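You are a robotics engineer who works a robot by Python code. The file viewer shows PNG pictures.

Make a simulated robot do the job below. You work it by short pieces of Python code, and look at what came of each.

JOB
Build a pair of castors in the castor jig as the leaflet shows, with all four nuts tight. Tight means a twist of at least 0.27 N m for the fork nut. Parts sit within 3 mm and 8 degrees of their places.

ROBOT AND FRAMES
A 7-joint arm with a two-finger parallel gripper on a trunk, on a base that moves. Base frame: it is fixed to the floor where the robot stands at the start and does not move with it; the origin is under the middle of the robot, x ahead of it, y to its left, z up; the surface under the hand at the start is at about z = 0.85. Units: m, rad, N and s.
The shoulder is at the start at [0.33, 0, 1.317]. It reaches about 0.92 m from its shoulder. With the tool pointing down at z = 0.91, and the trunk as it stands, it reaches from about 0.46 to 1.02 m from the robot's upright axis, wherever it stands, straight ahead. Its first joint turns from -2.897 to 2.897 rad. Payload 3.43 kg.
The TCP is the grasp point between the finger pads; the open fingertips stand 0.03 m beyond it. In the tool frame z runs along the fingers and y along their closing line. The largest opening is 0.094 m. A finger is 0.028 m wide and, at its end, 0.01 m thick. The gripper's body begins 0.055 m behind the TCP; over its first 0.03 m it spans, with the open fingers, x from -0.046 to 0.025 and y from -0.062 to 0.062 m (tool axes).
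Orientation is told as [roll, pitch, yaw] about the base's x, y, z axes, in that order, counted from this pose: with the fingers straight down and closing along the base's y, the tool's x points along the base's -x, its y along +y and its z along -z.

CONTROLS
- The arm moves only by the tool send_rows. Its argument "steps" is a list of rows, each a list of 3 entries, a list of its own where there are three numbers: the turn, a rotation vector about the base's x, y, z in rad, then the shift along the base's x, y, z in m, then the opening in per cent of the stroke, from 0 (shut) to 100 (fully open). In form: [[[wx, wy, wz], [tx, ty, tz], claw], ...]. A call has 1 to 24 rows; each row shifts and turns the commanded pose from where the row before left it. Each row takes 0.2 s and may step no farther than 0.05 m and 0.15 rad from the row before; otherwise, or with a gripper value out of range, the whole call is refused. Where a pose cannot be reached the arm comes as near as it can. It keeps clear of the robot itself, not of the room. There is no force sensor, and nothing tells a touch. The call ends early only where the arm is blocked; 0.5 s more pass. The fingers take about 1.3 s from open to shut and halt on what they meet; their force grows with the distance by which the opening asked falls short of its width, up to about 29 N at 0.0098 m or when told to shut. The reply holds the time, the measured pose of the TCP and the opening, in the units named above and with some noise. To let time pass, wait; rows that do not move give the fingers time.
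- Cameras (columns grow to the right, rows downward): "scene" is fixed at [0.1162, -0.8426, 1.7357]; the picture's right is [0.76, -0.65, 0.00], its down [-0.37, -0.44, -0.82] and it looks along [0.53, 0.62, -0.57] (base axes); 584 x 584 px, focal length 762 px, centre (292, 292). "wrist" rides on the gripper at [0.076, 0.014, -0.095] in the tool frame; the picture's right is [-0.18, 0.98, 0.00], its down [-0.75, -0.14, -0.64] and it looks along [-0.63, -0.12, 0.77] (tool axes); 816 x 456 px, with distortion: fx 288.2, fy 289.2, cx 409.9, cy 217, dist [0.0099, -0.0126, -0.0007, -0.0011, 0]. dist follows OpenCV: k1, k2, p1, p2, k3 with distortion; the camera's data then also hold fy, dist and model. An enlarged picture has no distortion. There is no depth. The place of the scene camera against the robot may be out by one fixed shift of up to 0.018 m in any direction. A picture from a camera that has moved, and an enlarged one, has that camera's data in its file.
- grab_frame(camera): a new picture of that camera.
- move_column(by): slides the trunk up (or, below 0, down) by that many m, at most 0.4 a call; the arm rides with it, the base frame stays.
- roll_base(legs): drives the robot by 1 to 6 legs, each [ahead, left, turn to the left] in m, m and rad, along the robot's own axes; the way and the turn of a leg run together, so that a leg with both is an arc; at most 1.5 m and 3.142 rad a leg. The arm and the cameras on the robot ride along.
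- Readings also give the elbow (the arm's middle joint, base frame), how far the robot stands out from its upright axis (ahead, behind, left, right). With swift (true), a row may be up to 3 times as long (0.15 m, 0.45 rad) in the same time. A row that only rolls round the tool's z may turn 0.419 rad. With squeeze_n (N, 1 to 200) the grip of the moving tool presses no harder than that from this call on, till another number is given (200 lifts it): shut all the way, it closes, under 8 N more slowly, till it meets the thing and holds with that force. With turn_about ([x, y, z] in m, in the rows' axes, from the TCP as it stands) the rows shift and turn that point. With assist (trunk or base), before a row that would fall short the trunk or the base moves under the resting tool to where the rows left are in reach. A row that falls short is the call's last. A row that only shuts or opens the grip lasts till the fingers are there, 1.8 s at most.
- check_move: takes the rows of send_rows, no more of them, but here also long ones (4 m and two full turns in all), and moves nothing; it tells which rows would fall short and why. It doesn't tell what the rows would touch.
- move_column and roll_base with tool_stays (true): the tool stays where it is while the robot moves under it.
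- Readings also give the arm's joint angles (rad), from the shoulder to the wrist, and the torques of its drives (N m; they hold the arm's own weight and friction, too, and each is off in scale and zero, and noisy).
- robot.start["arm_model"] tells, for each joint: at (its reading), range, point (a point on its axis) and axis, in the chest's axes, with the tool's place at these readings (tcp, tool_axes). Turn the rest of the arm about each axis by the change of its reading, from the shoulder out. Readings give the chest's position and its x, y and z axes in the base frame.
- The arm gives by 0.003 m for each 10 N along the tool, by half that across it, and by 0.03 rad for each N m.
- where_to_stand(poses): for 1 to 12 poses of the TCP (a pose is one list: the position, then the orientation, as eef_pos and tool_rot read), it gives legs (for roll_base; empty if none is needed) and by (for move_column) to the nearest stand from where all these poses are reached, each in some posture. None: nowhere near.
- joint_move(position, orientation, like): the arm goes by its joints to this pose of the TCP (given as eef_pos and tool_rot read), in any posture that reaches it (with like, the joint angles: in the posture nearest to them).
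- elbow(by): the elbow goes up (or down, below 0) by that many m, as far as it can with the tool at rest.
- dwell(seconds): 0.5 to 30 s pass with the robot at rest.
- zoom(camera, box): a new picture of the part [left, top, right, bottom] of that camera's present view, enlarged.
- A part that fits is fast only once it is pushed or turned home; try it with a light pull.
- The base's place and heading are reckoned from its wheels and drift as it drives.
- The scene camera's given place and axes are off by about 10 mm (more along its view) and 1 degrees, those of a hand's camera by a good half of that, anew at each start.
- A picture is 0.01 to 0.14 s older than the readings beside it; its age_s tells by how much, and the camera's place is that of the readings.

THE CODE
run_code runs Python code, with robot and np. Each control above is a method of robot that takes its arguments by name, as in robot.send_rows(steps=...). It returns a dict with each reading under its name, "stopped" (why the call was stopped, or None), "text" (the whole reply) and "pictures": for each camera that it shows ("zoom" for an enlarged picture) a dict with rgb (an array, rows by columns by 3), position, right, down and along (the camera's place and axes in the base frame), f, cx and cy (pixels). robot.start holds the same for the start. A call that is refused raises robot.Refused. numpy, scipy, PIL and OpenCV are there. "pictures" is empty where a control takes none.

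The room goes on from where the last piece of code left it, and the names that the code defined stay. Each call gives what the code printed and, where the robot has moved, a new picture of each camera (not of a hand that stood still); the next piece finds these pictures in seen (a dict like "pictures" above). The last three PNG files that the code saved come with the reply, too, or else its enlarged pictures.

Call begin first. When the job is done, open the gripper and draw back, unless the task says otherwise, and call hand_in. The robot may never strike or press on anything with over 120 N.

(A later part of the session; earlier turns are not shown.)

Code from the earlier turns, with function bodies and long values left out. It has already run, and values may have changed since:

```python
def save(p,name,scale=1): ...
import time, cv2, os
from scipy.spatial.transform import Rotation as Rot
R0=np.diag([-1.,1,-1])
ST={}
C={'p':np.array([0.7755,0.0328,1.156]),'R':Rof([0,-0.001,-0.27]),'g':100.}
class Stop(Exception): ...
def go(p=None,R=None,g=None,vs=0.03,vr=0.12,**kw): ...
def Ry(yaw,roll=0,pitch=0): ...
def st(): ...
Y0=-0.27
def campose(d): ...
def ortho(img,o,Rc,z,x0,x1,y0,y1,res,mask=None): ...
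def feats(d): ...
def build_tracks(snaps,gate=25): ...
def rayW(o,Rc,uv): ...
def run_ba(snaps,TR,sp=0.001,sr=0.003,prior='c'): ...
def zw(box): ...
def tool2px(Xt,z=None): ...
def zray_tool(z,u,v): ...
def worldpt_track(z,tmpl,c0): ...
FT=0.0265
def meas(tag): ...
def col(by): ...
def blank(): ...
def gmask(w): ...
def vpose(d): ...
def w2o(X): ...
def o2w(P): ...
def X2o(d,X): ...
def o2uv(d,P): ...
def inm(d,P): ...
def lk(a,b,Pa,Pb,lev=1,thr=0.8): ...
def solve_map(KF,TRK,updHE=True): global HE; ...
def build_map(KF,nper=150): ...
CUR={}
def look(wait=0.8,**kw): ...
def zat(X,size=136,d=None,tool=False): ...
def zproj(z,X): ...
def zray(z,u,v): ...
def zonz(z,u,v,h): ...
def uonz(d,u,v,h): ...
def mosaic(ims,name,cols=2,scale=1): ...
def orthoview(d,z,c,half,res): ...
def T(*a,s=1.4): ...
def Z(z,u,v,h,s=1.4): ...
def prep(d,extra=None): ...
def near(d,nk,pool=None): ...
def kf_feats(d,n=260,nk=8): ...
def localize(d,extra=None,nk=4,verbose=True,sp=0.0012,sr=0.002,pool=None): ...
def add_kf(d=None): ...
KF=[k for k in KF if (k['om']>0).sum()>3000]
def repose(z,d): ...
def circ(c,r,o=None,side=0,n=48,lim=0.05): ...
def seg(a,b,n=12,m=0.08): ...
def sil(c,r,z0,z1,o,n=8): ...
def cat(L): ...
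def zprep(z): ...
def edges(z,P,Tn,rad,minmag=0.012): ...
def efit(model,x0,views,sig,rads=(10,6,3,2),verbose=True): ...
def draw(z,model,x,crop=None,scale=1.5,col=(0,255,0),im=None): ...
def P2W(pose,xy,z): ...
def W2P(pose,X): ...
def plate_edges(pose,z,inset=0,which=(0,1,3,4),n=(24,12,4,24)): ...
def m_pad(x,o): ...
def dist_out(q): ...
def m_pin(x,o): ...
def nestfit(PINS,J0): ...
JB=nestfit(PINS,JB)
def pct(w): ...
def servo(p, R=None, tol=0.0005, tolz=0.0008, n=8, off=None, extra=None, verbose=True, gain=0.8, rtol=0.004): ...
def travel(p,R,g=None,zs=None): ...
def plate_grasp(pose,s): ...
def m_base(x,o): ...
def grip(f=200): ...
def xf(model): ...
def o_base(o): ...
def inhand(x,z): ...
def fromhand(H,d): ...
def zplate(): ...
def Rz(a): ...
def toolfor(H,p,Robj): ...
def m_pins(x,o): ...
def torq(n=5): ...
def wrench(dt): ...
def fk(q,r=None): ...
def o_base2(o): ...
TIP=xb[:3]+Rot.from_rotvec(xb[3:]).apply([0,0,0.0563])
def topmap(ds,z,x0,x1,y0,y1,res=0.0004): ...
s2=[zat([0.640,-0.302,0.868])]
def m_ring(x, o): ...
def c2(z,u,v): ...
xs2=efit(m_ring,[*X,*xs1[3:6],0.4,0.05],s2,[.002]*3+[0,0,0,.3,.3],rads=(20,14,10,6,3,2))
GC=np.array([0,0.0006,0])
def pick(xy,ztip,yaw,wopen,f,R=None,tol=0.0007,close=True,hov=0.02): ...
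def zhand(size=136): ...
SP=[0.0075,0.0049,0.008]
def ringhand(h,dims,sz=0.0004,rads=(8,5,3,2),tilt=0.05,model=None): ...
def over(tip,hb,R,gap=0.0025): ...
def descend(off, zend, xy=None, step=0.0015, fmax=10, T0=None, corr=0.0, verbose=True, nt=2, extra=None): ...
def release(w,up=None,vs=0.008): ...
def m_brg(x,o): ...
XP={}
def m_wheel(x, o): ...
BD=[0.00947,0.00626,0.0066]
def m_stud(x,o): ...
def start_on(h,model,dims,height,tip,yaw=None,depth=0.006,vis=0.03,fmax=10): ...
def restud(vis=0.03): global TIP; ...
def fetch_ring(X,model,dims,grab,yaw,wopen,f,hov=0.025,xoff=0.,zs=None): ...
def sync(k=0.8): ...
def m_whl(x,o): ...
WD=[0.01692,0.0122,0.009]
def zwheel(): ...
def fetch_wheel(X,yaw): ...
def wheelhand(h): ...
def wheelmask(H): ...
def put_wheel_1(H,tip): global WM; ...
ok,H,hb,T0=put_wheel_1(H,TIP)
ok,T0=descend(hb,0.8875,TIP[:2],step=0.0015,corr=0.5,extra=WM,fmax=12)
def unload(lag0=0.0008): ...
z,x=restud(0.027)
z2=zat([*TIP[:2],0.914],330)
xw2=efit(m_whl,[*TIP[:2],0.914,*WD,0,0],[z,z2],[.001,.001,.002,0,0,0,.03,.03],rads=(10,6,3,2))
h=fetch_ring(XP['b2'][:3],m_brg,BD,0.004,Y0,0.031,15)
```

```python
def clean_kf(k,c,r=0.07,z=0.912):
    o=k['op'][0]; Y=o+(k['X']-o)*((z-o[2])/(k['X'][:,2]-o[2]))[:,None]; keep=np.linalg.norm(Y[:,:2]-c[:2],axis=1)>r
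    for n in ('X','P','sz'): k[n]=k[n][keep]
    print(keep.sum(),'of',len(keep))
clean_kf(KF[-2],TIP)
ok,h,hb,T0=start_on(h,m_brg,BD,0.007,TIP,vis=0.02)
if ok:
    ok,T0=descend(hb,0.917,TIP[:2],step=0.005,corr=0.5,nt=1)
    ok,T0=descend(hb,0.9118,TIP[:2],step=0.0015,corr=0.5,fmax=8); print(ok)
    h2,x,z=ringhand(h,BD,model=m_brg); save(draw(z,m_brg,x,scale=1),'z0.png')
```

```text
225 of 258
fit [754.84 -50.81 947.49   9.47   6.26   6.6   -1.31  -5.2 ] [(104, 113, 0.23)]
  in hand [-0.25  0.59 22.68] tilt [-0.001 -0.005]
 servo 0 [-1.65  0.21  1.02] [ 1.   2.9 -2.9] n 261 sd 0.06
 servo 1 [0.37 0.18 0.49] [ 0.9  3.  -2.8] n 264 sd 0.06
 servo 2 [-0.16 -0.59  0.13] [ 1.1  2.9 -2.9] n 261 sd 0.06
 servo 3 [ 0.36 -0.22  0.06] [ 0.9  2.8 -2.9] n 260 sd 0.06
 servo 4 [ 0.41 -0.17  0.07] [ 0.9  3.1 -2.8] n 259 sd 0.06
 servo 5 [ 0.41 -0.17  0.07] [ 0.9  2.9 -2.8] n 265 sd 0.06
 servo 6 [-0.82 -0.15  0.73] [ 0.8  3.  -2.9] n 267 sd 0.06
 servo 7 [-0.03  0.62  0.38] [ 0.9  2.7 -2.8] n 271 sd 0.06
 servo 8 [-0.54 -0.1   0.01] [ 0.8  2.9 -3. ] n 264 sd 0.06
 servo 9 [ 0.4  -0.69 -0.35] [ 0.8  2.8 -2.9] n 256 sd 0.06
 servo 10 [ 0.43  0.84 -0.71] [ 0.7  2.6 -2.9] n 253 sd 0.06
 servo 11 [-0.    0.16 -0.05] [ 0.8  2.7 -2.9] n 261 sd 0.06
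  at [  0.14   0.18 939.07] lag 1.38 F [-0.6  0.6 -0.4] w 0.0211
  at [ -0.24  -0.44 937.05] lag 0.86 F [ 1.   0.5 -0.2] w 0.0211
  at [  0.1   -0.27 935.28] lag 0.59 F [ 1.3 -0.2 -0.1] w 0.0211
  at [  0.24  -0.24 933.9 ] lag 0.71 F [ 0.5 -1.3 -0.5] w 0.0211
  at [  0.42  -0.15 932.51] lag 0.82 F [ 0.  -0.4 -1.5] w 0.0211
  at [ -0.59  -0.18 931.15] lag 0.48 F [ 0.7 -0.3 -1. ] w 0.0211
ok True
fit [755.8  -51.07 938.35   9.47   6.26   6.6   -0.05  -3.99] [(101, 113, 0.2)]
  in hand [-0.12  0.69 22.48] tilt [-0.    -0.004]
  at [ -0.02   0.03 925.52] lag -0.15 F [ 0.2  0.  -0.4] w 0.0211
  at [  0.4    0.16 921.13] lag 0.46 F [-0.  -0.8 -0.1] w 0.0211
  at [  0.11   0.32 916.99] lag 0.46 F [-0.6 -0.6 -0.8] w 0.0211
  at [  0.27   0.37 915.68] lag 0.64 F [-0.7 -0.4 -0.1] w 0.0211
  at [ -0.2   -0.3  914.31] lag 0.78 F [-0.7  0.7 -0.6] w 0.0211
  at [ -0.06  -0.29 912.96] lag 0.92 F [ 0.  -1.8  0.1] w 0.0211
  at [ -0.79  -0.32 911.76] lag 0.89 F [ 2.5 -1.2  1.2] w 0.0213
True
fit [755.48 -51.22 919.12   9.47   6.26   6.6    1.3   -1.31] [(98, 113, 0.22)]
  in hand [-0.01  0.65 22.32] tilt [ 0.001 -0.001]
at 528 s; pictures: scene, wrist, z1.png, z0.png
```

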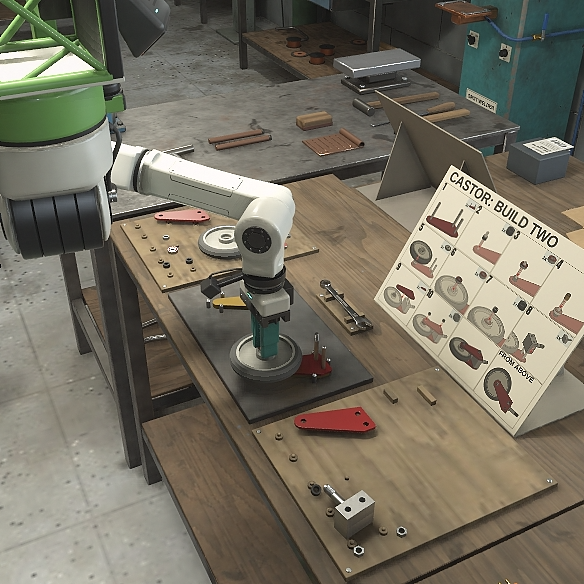

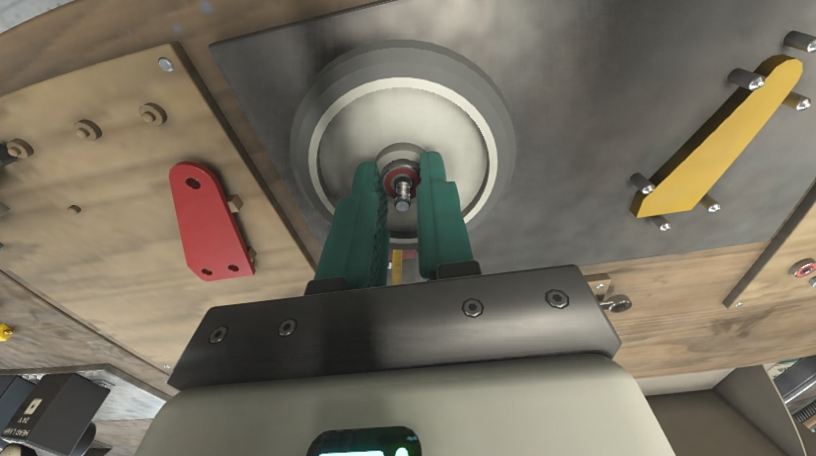

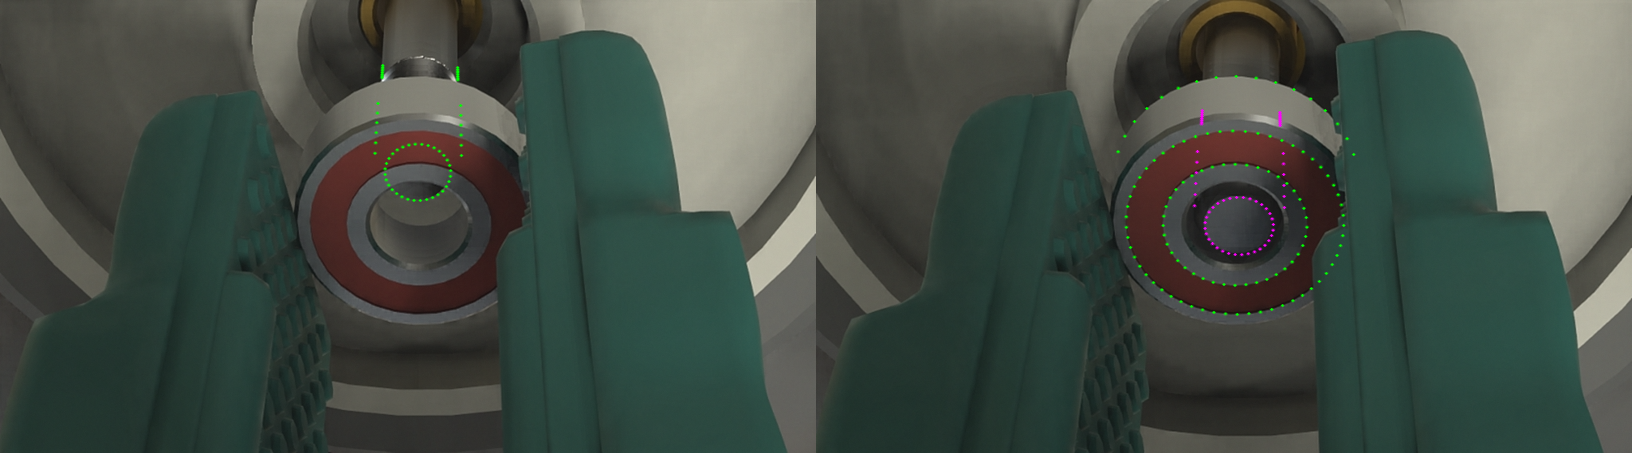

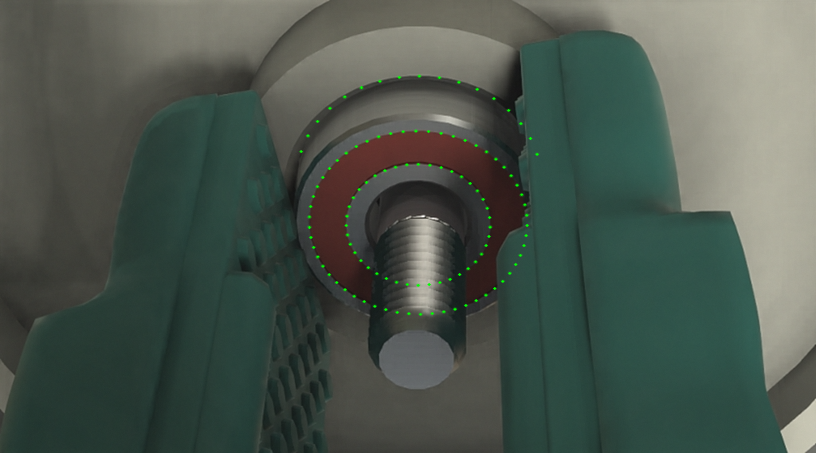

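```python
release(0.028,0.974); z,x=restud(0.02)
x2=efit(m_brg,[*TIP[:2],0.9145,*BD,0,0],[z],[.0003,.0003,.003,0,0,0,.03,.03],rads=(14,10,6,3,2))
r=robot.zoom(camera='scene',box=[220,305,317,402])
mosaic([draw(z,m_stud,x,scale=1,im=draw(z,m_brg,x2,scale=1),col=(255,0,255)),r['pictures']['zoom']],'z1.png')
```

```text
loc n 293 med 0.22 v-cmd [-1.25 -0.49  1.52] [ 0.3  0.6 -3. ] sd [0.05 0.05 0.02]
fit [756.46 -50.97 937.47  20.  ] [(59, 60, 0.48)]
fit [756.14 -51.13 914.93   9.47   6.26   6.6  -22.29 -84.45] [(83, 112, 0.65)]
at 532 s; pictures: scene, wrist, z1.png
```

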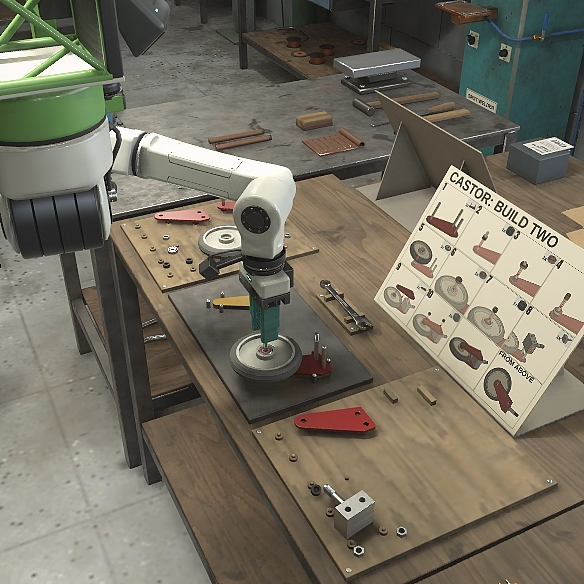

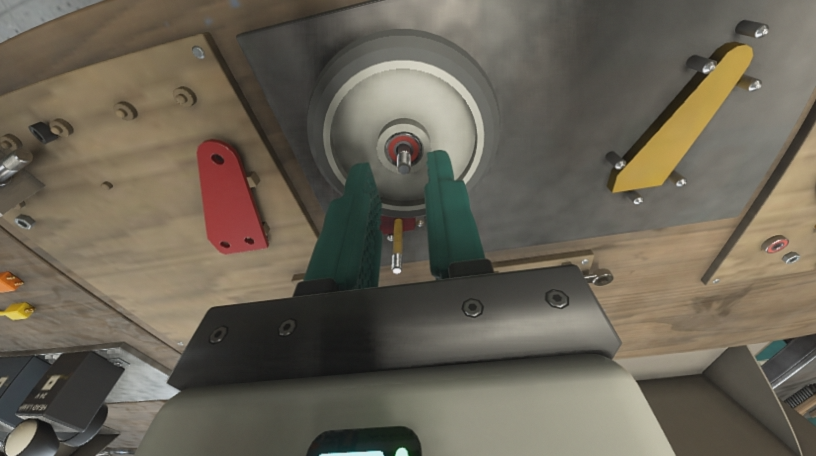

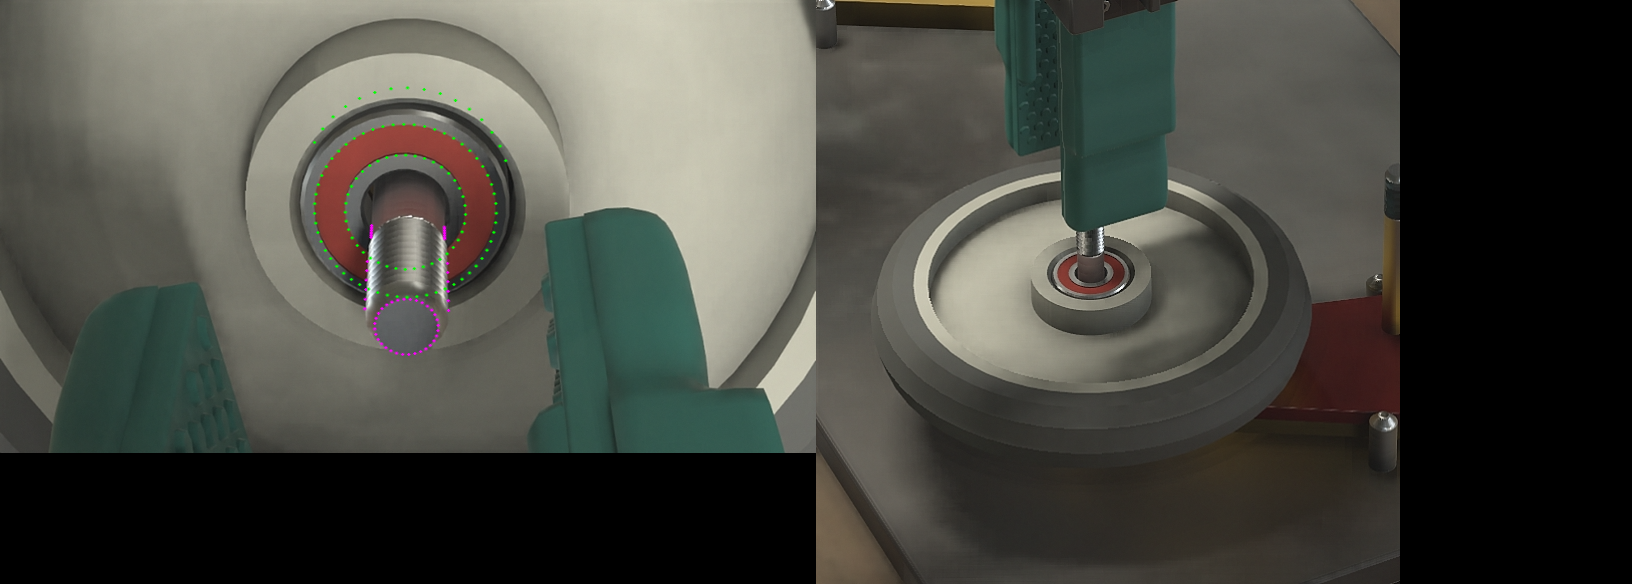

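```python
sync(0.5)
travel([0.655,-0.36,0.985],Ry(Y0),100); go([0.655,-0.36,0.965],vs=0.015); d=look(); add_kf()
bz=[zat([0.65,-0.35,0.895],260)]
go([0.665,-0.345,0.965],Ry(Y0-1.2),vs=0.015); d=look(); add_kf()
bz.append(zat([0.65,-0.35,0.895],260)); s2.append(zat([0.640,-0.302,0.868]))
save(bz[0],'z1.png',1.4); save(bz[1],'z2.png',1.4); save(s2[-1],'z3.png')
```

```text
loc n 192 med 0.47 v-cmd [ 0.02  0.88 -1.01] [-0.5  3.  -1.6] sd [0.11 0.12 0.06]
loc n 103 med 0.63 v-cmd [-0.87  0.59 -0.69] [ 2.3  0.5 -2.9] sd [0.2  0.2  0.29]
at 540 s; pictures: scene, wrist, z1.png, z2.png, z3.png
```

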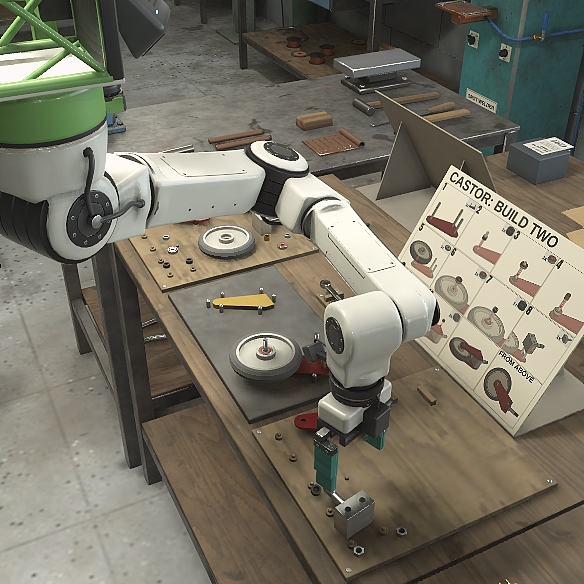

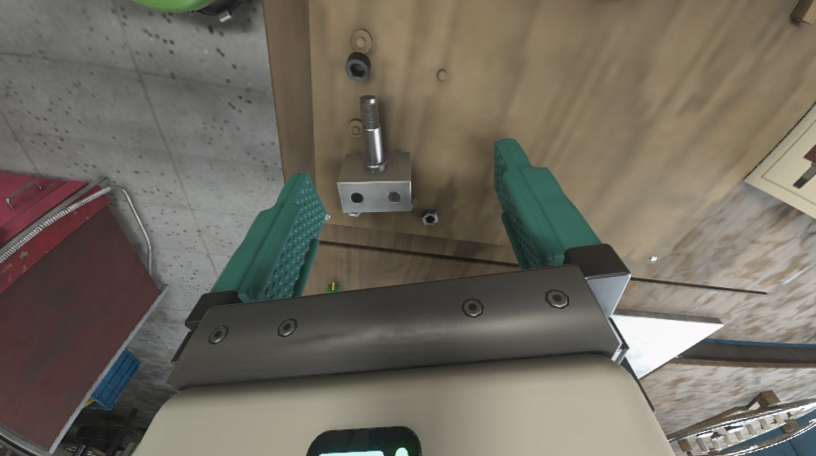

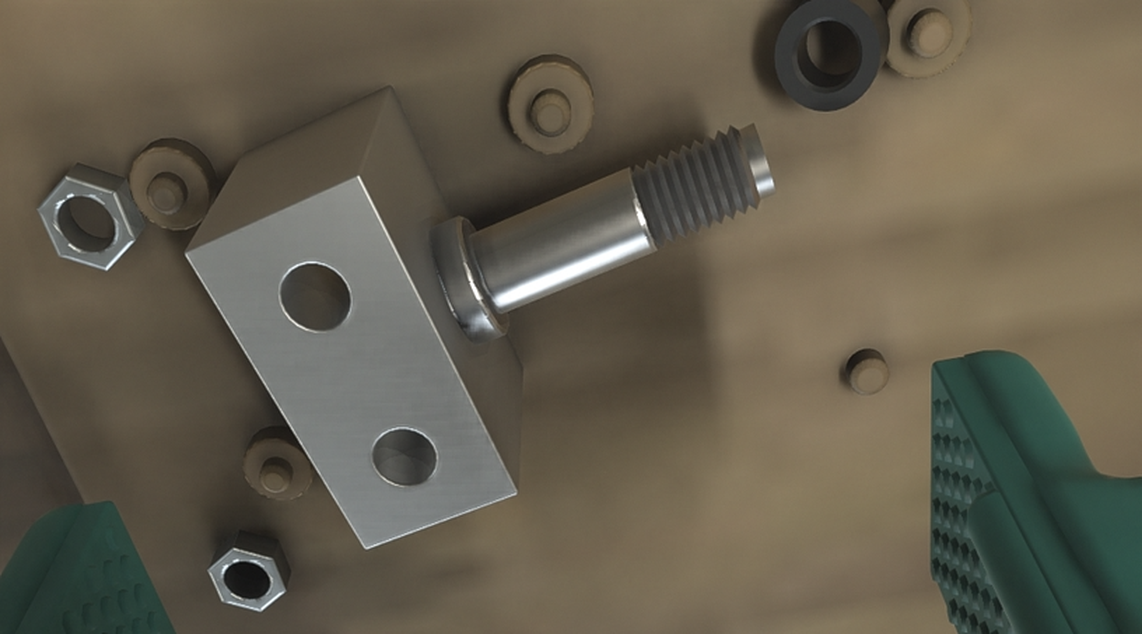

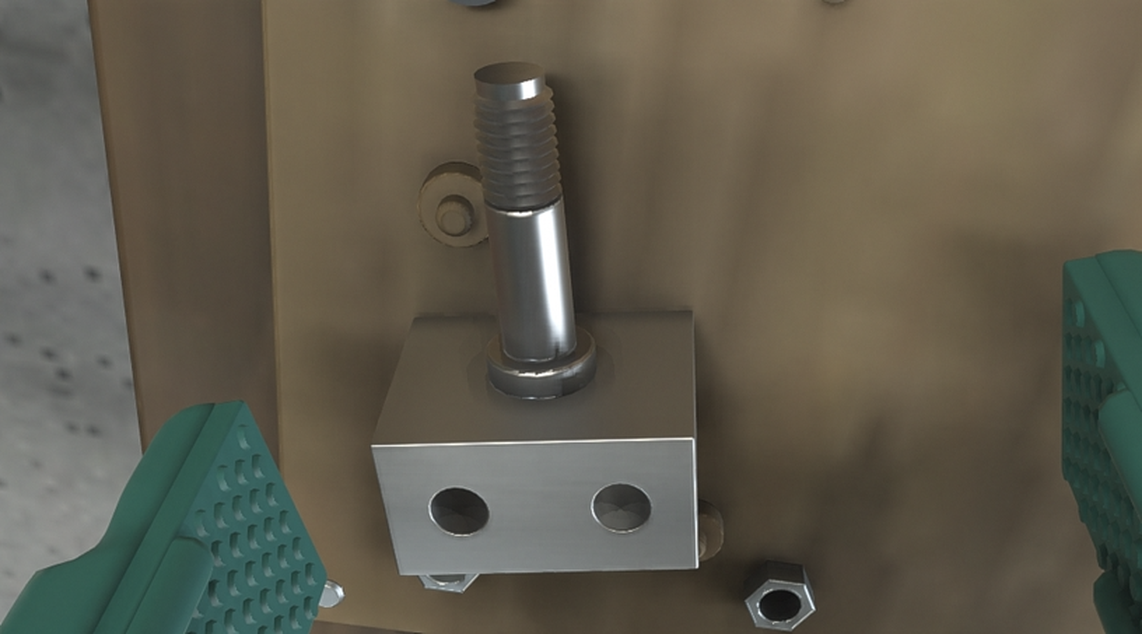

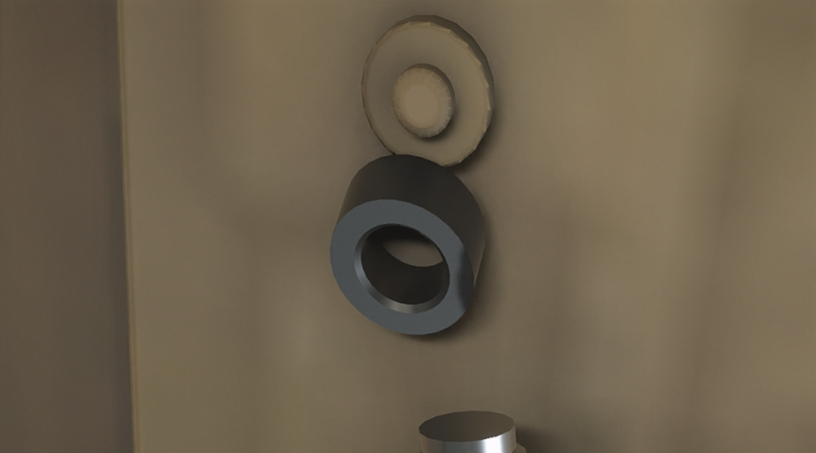

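```python
a,b=bz
cs=[T((a,359,177),(b,372,445)),T((a,516,493),(b,695,438)),T((a,367,549),(b,698,568)),T((a,187,254),(b,399,574))]
hs=[T((a,315,297),(b,459,511)),T((a,404,457),(b,622,508))]; bt=T((a,390,87),(b,414,318)); tp_=T((a,760,160),(b,510,75))
cen=np.mean(cs,0); ux=(cs[0]+cs[1]-cs[2]-cs[3])/2; uy=(cs[0]+cs[3]-cs[1]-cs[2])/2; print(cen,np.linalg.norm(ux),np.linalg.norm(uy),np.arctan2(ux[1],ux[0]),np.arctan2(uy[1],uy[0])-np.pi/2)
BK=dict(a=0.012,b=0.025,h=0.042,r=0.0046,s=0.013)
def o_block(o,K=None):
    # frame: centre of the top face, x along the stem
    K=K or BK; a,b,h=K['a'],K['b'],K['h']; c=[(a,b),(-a,b),(-a,-b),(a,-b)]
    L=[seg([*c[i],0],[*c[(i+1)%4],0],16,0.08) for i in range(4)]+[circ([0,s*K['s'],0],K['r'],n=32) for s in (-1,1)]
    vis=[o[1]>b,o[0]<-a,o[1]<-b,o[0]>a]
    for i in range(4):
        s=seg([*c[i],0],[*c[i],-h],6); L.append((s[0],s[1],s[2]*(vis[i] or vis[i-1])))
        s=seg([*c[i],-h],[*c[(i+1)%4],-h],8); L.append((s[0],s[1],s[2]*vis[i]*(0.5)))
    return cat(L)
def m_blk(x,o): return xf(lambda oo:o_block(oo,dict(a=x[6],b=x[7],h=x[8],r=x[9],s=x[10])))(x,o)
xk=efit(m_blk,[*cen,0,0,np.arctan2(uy[1],uy[0])-np.pi/2,0.012,0.025,0.042,0.0046,0.013],bz,[.002]*3+[.002,.002,.03]+[.001]*5,rads=(8,5,3,2))
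mosaic([draw(z,m_blk,xk,scale=1) for z in bz],'z1.png')
xs2=efit(m_ring,[*xs2[:3],*SP,*xs2[6:]],[s2[0],s2[2]],[.002]*3+[0,0,0,.3,.3],rads=(14,10,6,3,2))
print('stem tip',W2P([xk[0],xk[1],xk[5]],tp_))
```

```text
[ 617.9  -364.09  904.5 ] [0.05 0.05]
[ 667.19 -367.43  904.11] [0.06 0.06]
[ 665.6  -392.23  904.8 ] [0.14 0.14]
[ 616.29 -389.09  904.94] [0.04 0.04]
[ 628.6  -377.59  904.44] [0.08 0.08]
[ 654.52 -379.19  904.51] [0.13 0.13]
[ 617.75 -364.09  863.63] [0.01 0.01]
[ 645.23 -318.08  883.45] [0.01 0.01]
[ 0.6417 -0.3782  0.9046] 0.024955902809887773 0.049402794249924546 1.506653800405705 1.505227318312945
fit [ 641.67 -378.34  904.46   -0.56   -0.17 1509.73   12.9    24.86   42.      4.54   12.98] [(160, 162, 0.28), (158, 162, 0.3)]
fit [ 639.6  -304.72  872.6     7.5     4.9     8.    309.23 -123.12] [(101, 113, 0.66), (82, 113, 0.69)]
stem tip [0.0604 0.0001]
at 540 s; pictures: z1.png
```

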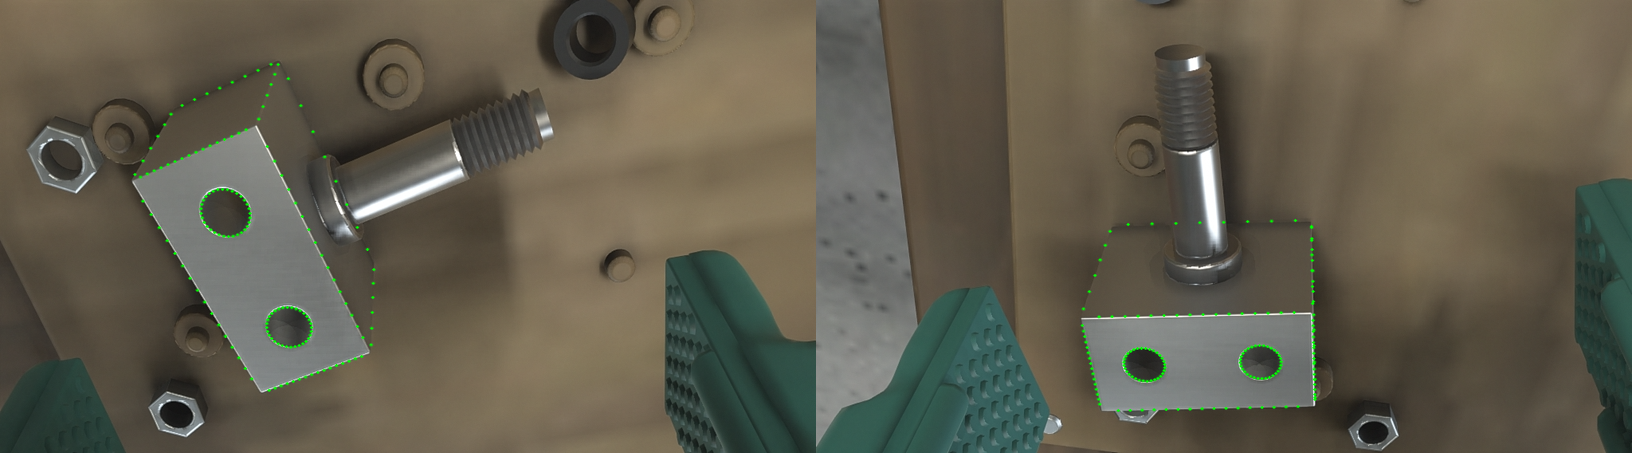

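```python
BK=dict(a=0.0129,b=0.0249,h=0.042,r=0.00454,s=0.013); M_BLK=xf(o_block)
def zblock(): return [zat([0,0,0.012],220,tool=True)]
def blockhand(H,sig=(0.002,0.002,0.001,.03,.03,.03)):
    zs=zblock(); x=efit(M_BLK,fromhand(H,CUR['d']),zs,sig,rads=(10,6,3,2)); H=inhand(x,zs[0]); print('in hand',(H[0]*1e3).round(2),'w',ST['w']); return H,x,zs[0]
def fetch_block(x,flip=False,grab=0.018):
    x=np.array(x[:6]); yaw=x[5]-(np.pi if flip else 0); R=Ry(yaw); off=GC+[0,0,FT]
    p=x[:3]-[0,0,grab]-R@off
    travel(p+[0,0,0.05],R,pct(0.064)); go(p+[0,0,0.03],vs=0.012); d=look(); sync(0.4); add_kf()
    z=zat(x[:3],220); x2=efit(M_BLK,x,[z],[.003,.003,.0005,.002,.002,.05],rads=(16,10,6,3,2)); im0=draw(z,M_BLK,x2,scale=1)
    P,Tn,w=M_BLK(x2,z['o']); E,n,ww=edges(z,P,Tn,2); frac=((ww*w)>0).sum()/(w>0).sum()
    if np.linalg.norm(x2[:2]-x[:2])>0.003 or frac<0.5: save(im0,'z1.png'); raise Stop('block is not where expected')
    x=x2; R=Ry(x[5]-(np.pi if flip else 0)); tgt=x[:3]-[0,0,grab]
    go(tgt-R@off-0.5*(d['vp']-d['cp']),R,vs=0.006); servo(tgt,R,off=off,tol=0.0007,tolz=0.0015,n=5)
    d=CUR['d']; H=inhand(x,dict(tR=d['vR'],tp=d['vp'])); H,x,z=blockhand(H,(.002,.002,.0005,.002,.002,.02))
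    grip(200); go(C['p']+[0,0,0.012],vs=0.004); look(); H,x,z=blockhand(H)
    mosaic([im0,draw(z,M_BLK,x,scale=1)],'z0.png'); return H
H=fetch_block(xk,flip=True); st()
p,R=toolfor(H,[0.79,-0.35,0.9048+0.003],Rz(0.7))
go([C['p'][0],C['p'][1],0.95],vs=0.01); go([p[0],p[1],0.95],R,vs=0.02); go(p,vs=0.008); look(); st()
ok,T0=descend(H[0],0.9035,fmax=5)
```

```text
loc n 99 med 0.51 v-cmd [-0.92 -1.16 -1.42] [2.8 0.5 1.2] sd [0.15 0.16 0.22]
fit [ 641.43 -378.83  903.9    -0.84   -0.41 1510.92] [(142, 148, 0.11)]
 servo 0 [ 0.02 -0.05  0.39] [2.9 0.3 0.3] n 111 sd 0.18
fit [ 641.32 -378.89  903.74   -1.28   -1.02 1511.41] [(141, 148, 0.2)]
in hand [0.04 0.47 9.05] w 0.0635
grip w 0.0499
loc n 97 med 0.48 v-cmd [-0.78 -0.06 -0.11] [ 1.3  1.1 -0.3] sd [0.11 0.1  0.15]
fit [ 641.   -378.39  916.13   -3.51   -0.06 1511.46] [(116, 148, 0.19)]
in hand [0.14 0.68 8.58] w 0.0499
t 550.1 cmd [ 0.6411 -0.3784  0.9248] [-0.      0.     -1.6307] | read-cmd mm [-0.6 -2.   0.5] [0.003 0.003 0.002] w 0.0499 q [-0.374, 1.272, 1.868, 1.944, -1.182, -1.421, -0.286] lim None
loc n 82 med 0.83 v-cmd [-1.97  0.79 -0.12] [ 1.9 -0.9 -2.2] sd [0.28 0.41 0.47]
t 555.7 cmd [ 0.7895 -0.3496  0.9164] [-0.0035  0.0034 -2.4424] | read-cmd mm [-1.6 -0.8  2. ] [ 0.001 -0.001 -0.001] w 0.0499 q [-0.499, 1.384, 1.906, 1.637, -1.347, -1.262, 0.967] lim None
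  at [ 787.72 -349.9   906.42] lag 0.12 F [ 1.2 -0.6 -0.2] w 0.0499
  at [ 787.91 -350.04  905.38] lag 0.58 F [ 0.3 -1.5  0.5] w 0.0499
  at [ 788.06 -350.37  903.93] lag 0.63 F [-0.2  1.3  1.2] w 0.0499
  at [ 788.25 -350.24  904.07] lag 1.37 F [ 0.7 -0.7  1.2] w 0.0499
  at [ 788.46 -349.91  903.73] lag 1.63 F [-0.2 -0.5  4.7] w 0.0499
at 565 s; pictures: scene, wrist, z0.png
```

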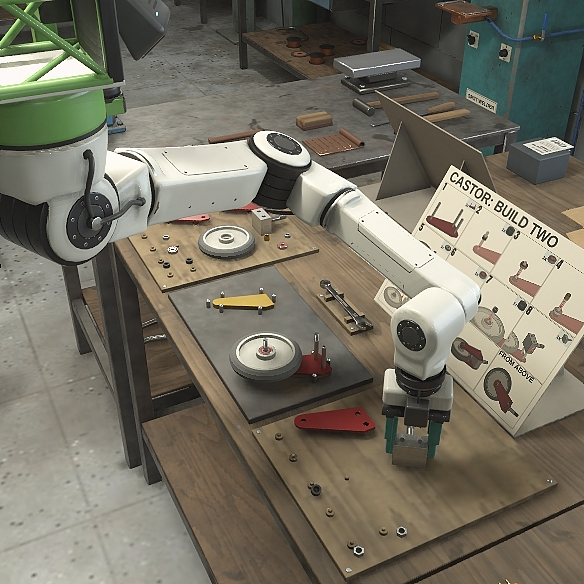

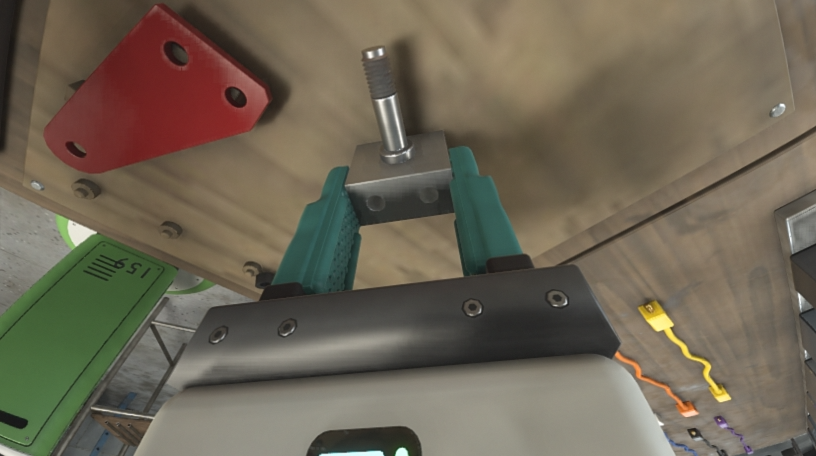

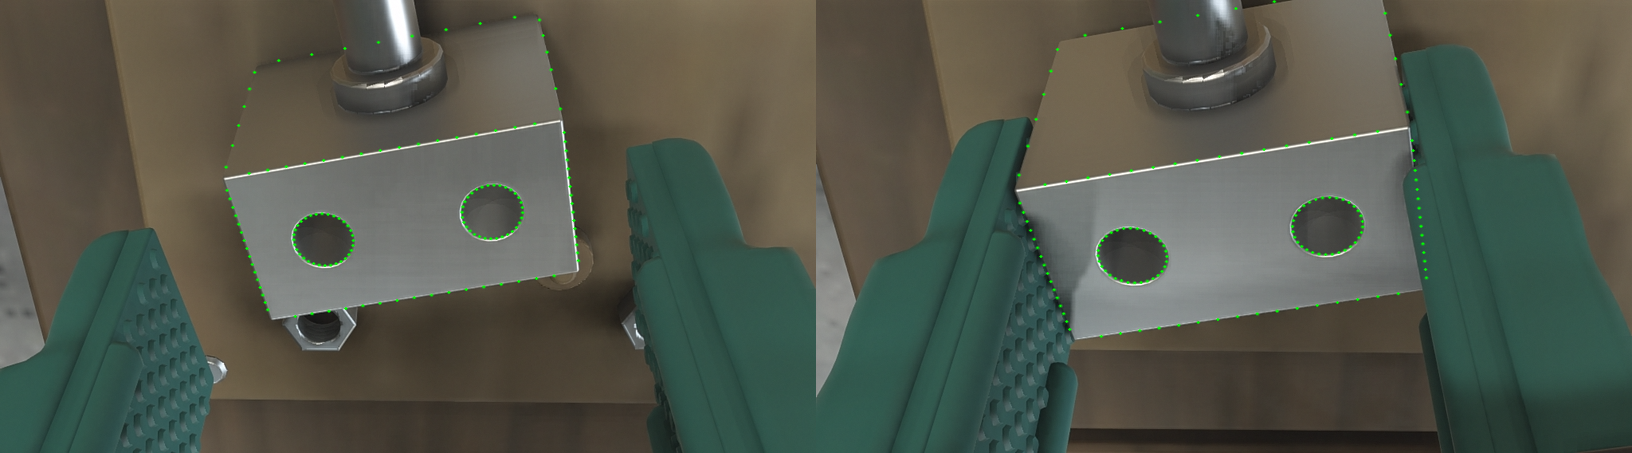

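```python
xkB=fromhand(H,CUR['d']); unload(0.0003); release(0.064,0.985)
def fetch_tilted(x,model,dims,grab,yaw,wopen,f,xoff):
    x=np.array(x); Rt=Rot.from_rotvec([x[6],x[7],0]).as_matrix(); a=Rt[:,2]; R=Rt@Ry(yaw); off=GC+[xoff,0,FT]
    p=x[:3]-a*grab-R@off
    travel(p+a*0.05,Ry(yaw),pct(wopen)); go(p+a*0.05,R,vs=0.012); go(p+a*0.02,vs=0.01); d=look(); sync(0.4); add_kf()
    z=zat(x[:3]); x=efit(model,x,[z],[.002,.002,.0004,0,0,0,.03,.03],rads=(14,10,6,3,2)); im0=draw(z,model,x,crop=450,scale=1)
    Rt=Rot.from_rotvec([x[6],x[7],0]).as_matrix(); a=Rt[:,2]; R=Rt@Ry(yaw)
    tgt=x[:3]-a*grab; go(tgt+a*0.002-R@off-0.6*(d['vp']-d['cp']),R,vs=0.005)
    servo(tgt,R,off=off,tol=0.0007,tolz=0.0006,n=6)
    z=zhand(); x=efit(model,x,[z],[.002,.002,.0003,0,0,0,.03,.03],rads=(10,6,3,2)); h=z['tR'].T@(x[:3]-z['tp']); print('before grip',(h*1e3).round(2))
    mosaic([im0,draw(z,model,x,crop=450,scale=1)],'z0.png',3); return h,x
h,x=fetch_tilted(xs2,m_ring,SP,0.005,-1.95,0.024,15,-0.003); st()
```

```text
loc n 52 med 0.76 v-cmd [-0.98  0.64  0.08] [-1.3 -2.1 -0.8] sd [0.16 0.18 0.43]
fit [ 639.17 -305.43  871.9     7.5     4.9     8.    332.19 -122.1 ] [(111, 112, 0.33)]
 servo 0 [-0.82 -0.06  1.17] [-0.1 -0.4 -2.3] n 119 sd 0.23
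 servo 1 [-0.13 -0.32 -0.51] [-1.9 -0.8 -2.8] n 110 sd 0.24
fit [ 639.37 -305.45  871.38    7.5     4.9     8.    332.55 -125.51] [(111, 113, 0.4)]
before grip [-2.63  0.81 21.64]
t 576.5 cmd [ 0.6379 -0.3104  0.894 ] [-0.01    0.3538 -1.9518] | read-cmd mm [-2.  -2.1  0.1] [-0.    -0.002 -0.003] w 0.0239 q [-0.258, 1.337, 2.058, 1.918, -1.208, -1.567, -0.101] lim None
at 577 s; pictures: scene, wrist, z0.png
```

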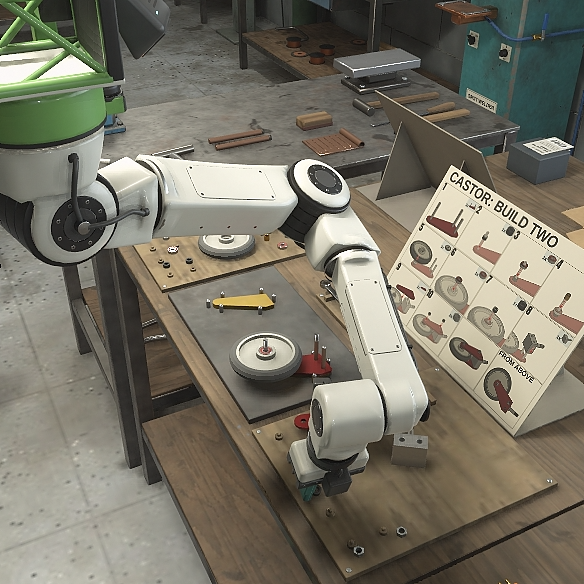

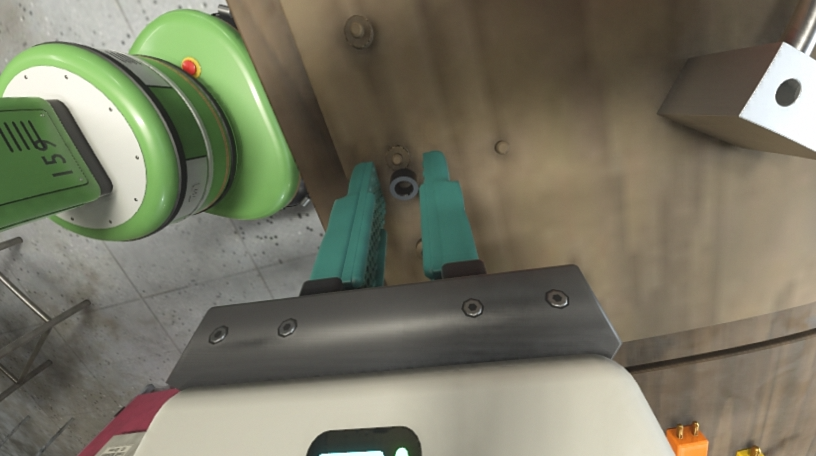

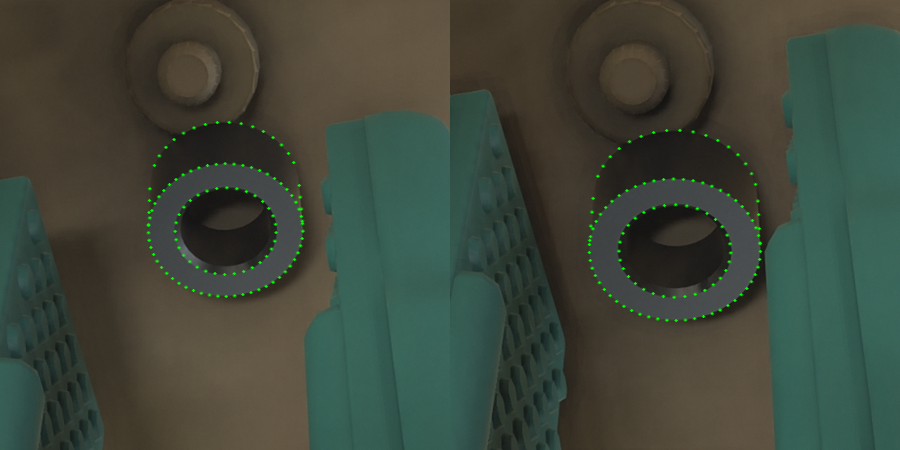

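```python
grip(15); go(C['p']-C['R'][:,2]*0.02,vs=0.005); go(C['p']+[0,0,0.04],vs=0.015); go(C['p']+[0.02,0.03,0.02],Ry(Y0)); look()
h[1]=GC[1]; h,x,z=ringhand(h,SP,sz=0.0003,rads=(14,10,6,3,2),tilt=0.1); save(draw(z,m_ring,x,scale=1),'z0.png')
```

```text
grip w 0.0141
loc n 282 med 0.46 v-cmd [-1.49 -1.4  -0.98] [ 3.6  3.7 -3.8] sd [0.15 0.14 0.08]
fit [ 656.89 -288.6   949.94    7.5     4.9     8.     28.73    2.37] [(74, 113, 0.38)]
  in hand [-2.98  0.47 21.86] tilt [0.029 0.002]
at 585 s; pictures: scene, wrist, z0.png
```

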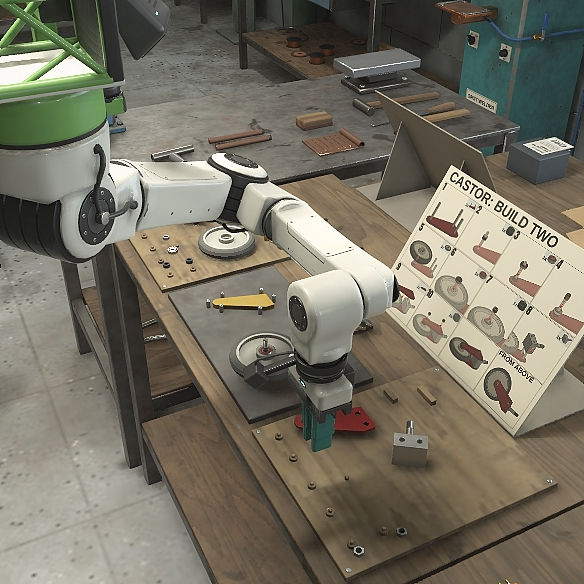

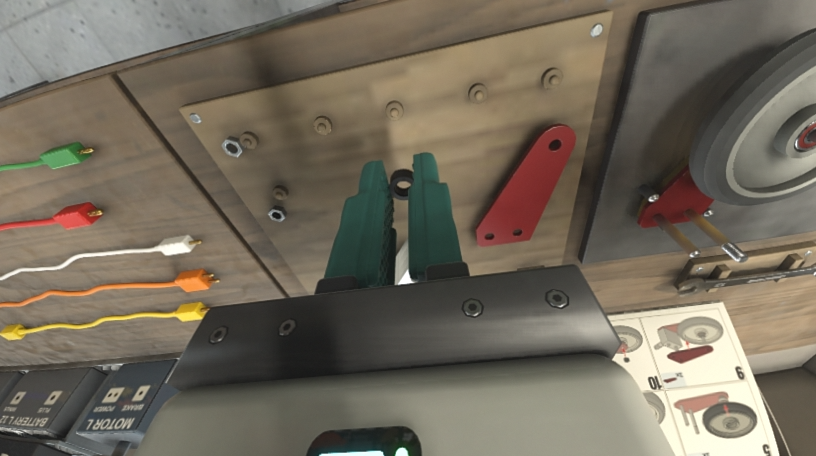

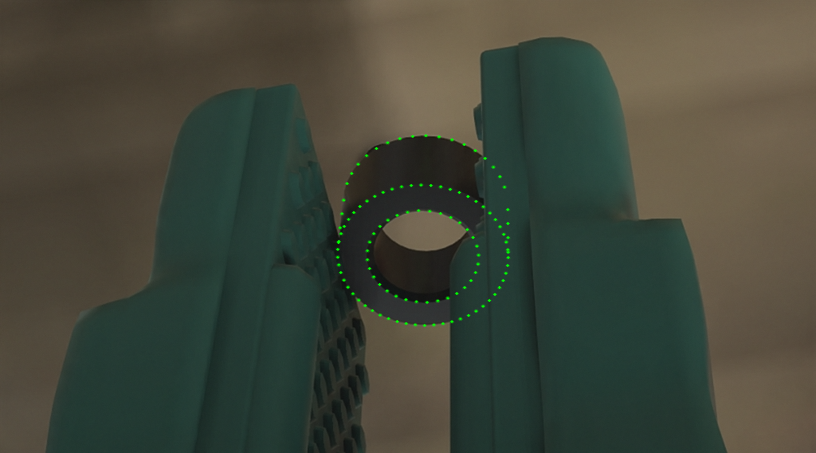

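```python
sync(0.5)
ok,h,hb,T0=start_on(h,m_ring,SP,0.008,TIP,vis=0.02)
if ok:
    ok,T0=descend(hb,0.915,TIP[:2],step=0.005,corr=0.5,nt=1)
if ok:
    release(0.022,0.974); z,x=restud(0.018)
    x2=efit(m_ring,[*TIP[:2],0.9225,*SP,0,0],[z],[.0003,.0003,.003,0,0,0,0,0],rads=(10,6,3,2))
    save(draw(z,m_stud,x,scale=1,im=draw(z,m_ring,x2,scale=1),col=(255,0,255)),'z0.png')
```

```text
fit [756.28 -50.91 947.93   7.5    4.9    8.    33.23   7.37] [(67, 113, 0.4)]
  in hand [-3.    0.45 21.86] tilt [0.033 0.007]
 servo 0 [-0.23  0.05  0.46] [ 1.5  4.  -3.7] n 258 sd 0.06
  at [ -0.67  -0.64 938.6 ] lag 0.15 F [ 2.4  1.1 -1.2] w 0.0141
  at [  0.12   0.16 937.26] lag 0.31 F [ 0.2  0.9 -0.6] w 0.0141
  at [ -0.13  -0.44 935.58] lag 0.12 F [ 0.7  0.4 -0.9] w 0.0141
  at [  0.7    0.22 934.21] lag 0.25 F [ 0.5  0.4 -0.7] w 0.0141
  at [  0.18  -0.49 932.89] lag 0.44 F [0.4 0.2 0.2] w 0.0141
  at [  0.38  -0.41 931.56] lag 0.53 F [ 1.1  0.7 -0.9] w 0.0141
ok True
fit [756.96 -51.44 939.38   7.5    4.9    8.    26.42   4.15] [(68, 113, 0.44)]
  in hand [-3.09  0.43 22.04] tilt [0.026 0.004]
  at [  0.31   0.16 926.32] lag 0.29 F [-1.4 -0.5 -0.7] w 0.0141
  at [  0.04   0.52 920.95] lag -0.09 F [ 1.2 -1.7  0.6] w 0.0141
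  at [ -0.3   -0.23 916.56] lag 0.51 F [ 1.7 -0.4  1.7] w 0.0141
  at [  0.02  -0.14 914.22] lag -0.26 F [ 0.2 -0.9  1. ] w 0.0141
loc n 272 med 0.21 v-cmd [-0.07 -0.18 -0.29] [ 1.4  3.3 -3.6] sd [0.05 0.05 0.02]
fit [756.47 -50.97 937.44  18.  ] [(58, 60, 0.65)]
fit [756.77 -50.85 921.65   7.5    4.9    8.     0.     0.  ] [(99, 113, 0.62)]
at 612 s; pictures: scene, wrist, z1.png, z0.png
```

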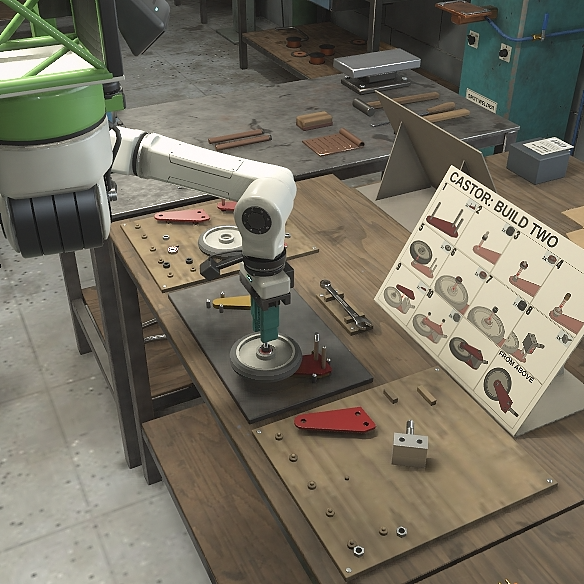

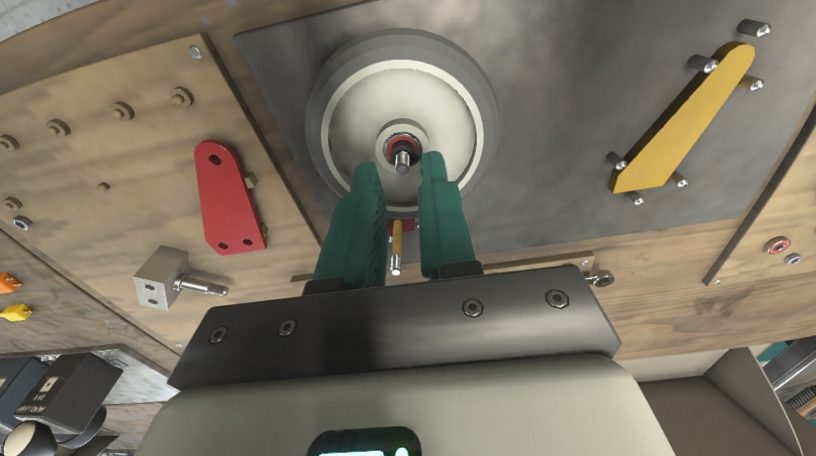

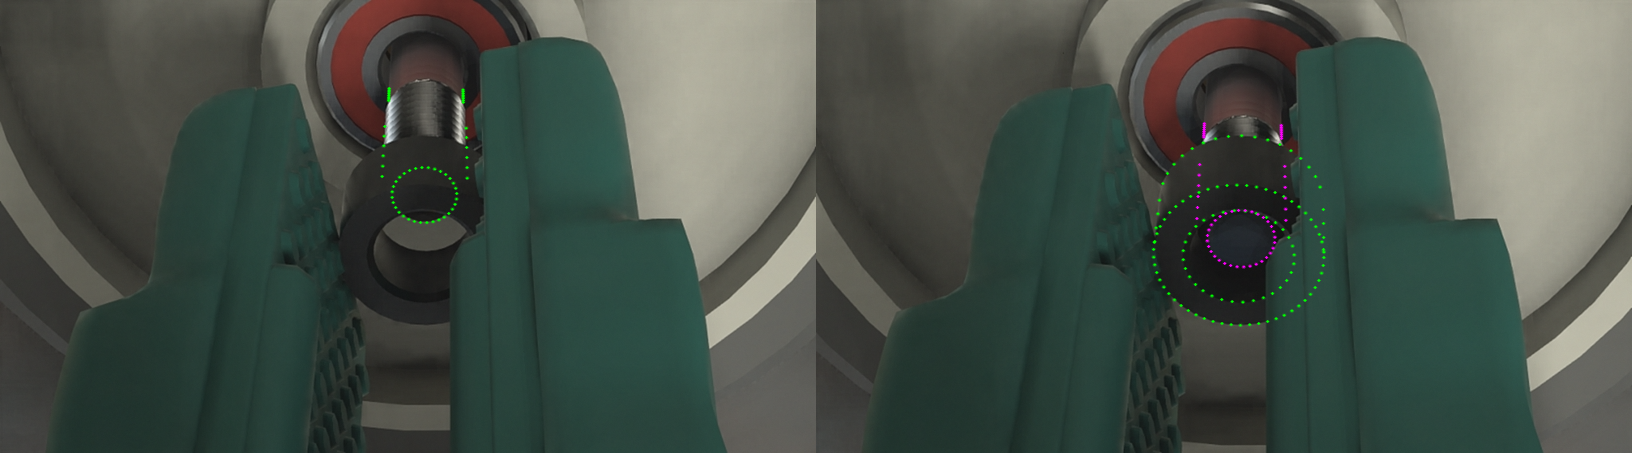

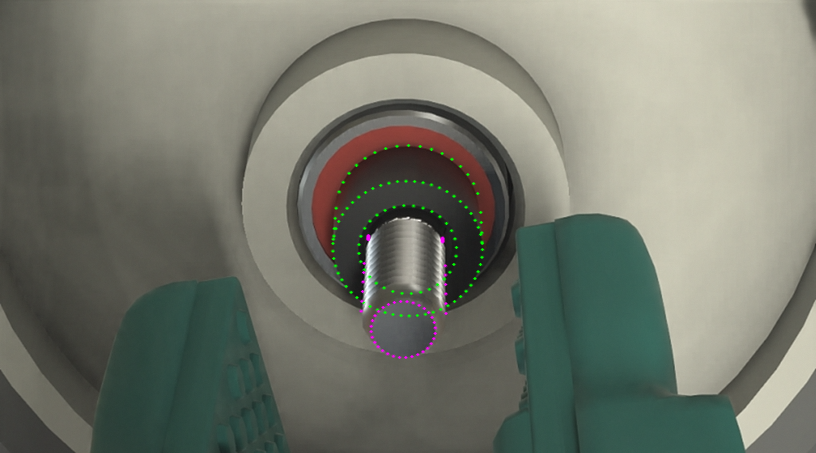

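```python
def m_two(x,o):
    L=[]; ps=[x[0],x[1],x[3]]
    for s,h,r in ((1,0.0563,0.003),(-1,0.046,0.00185)):
        c=P2W(ps,(0,s*0.013),x[2]); L+=[sil(c,0.00375,x[2]+0.003,x[2]+0.038,o,12),circ(c,0.00375,o,1,n=24),circ(c+[0,0,h],r,n=28)]
        if s>0: L+=[sil(c,0.004,x[2]+0.042,x[2]+0.054,o,5)]
    return cat(L)
def measure_two(J,zp):
    c=P2W([TIP[0],TIP[1],J[2]],(0.0854,-0.0361),zp); zs=[]
    for off,zz in (((0,0),0.99),((0.02,-0.005),0.975)):
        go([c[0]+off[0],c[1]+off[1],zz],Ry(Y0),pct(0.07)); d=look(); add_kf(); clean_kf(d,TIP); zs.append(zat(c+[0,0,0.035],150))
    x=efit(m_two,[*c,J[2]],zs,[.002,.002,.0005,.02],rads=(12,8,5,3,2))
    mosaic([draw(z,m_two,x,scale=1) for z in zs],'z1.png'); return x
x2=measure_two(JB,0.8808); FK=P2W([x2[0],x2[1],x2[3]],(0,0.013),x2[2]+0.0563); print('fork',FK*1e3,'from axle',np.linalg.norm((FK-TIP)[:2]),'yaw',np.arctan2(*(FK-TIP)[1::-1])+np.arctan2(23.1,85.4))
H=fetch_block(xkB); st()
```

```text
loc n 145 med 0.43 v-cmd [-0.41 -1.72  0.73] [-2.   2.  -3.8] sd [0.16 0.2  0.09]
248 of 260
loc n 179 med 0.47 v-cmd [-0.68 -0.84 -0.55] [-2.1  2.  -3.8] sd [0.11 0.14 0.07]
248 of 255
fit [ 829.36 -108.07  881.44 -252.02] [(136, 138, 0.63), (133, 137, 0.67)]
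fork [832.6031 -95.484  937.7372] from axle 0.08818679328218668 yaw -0.2648909237079081
loc n 58 med 1.02 v-cmd [-0.25 -0.22 -0.74] [ 2.1  1.9 -6.7] sd [0.3  0.3  0.38]
fit [ 788.49 -348.98  904.24   -0.56   -0.54  697.26] [(134, 148, 0.55)]
 servo 0 [-1.04  0.32 -0.6 ] [ 2.   0.9 -7. ] n 162 sd 0.18
 servo 1 [-0.   -0.13 -1.22] [ 0.7 -0.4  0.8] n 158 sd 0.2
fit [ 788.51 -348.74  904.1    -0.94   -0.14  691.95] [(135, 148, 0.57)]
in hand [-0.27  0.88  7.41] w 0.0641
grip w 0.0497
loc n 172 med 0.80 v-cmd [-0.28 -0.29 -1.16] [ 1.3  0.3 -3.1] sd [0.1  0.13 0.12]
fit [ 789.51 -349.26  914.9    -2.65   27.32  700.26] [(117, 148, 0.49)]
in hand [-0.42  0.5   8.9 ] w 0.0497
t 628.6 cmd [ 0.7898 -0.3496  0.925 ] [0.     0.     0.7022] | read-cmd mm [-1.4 -1.2 -0.8] [ 0.002  0.002 -0.004] w 0.0497 q [-0.574, 1.145, 1.66, 1.655, -1.141, -1.527, -2.08] lim None
at 629 s; pictures: scene, wrist, z1.png, z0.png
```

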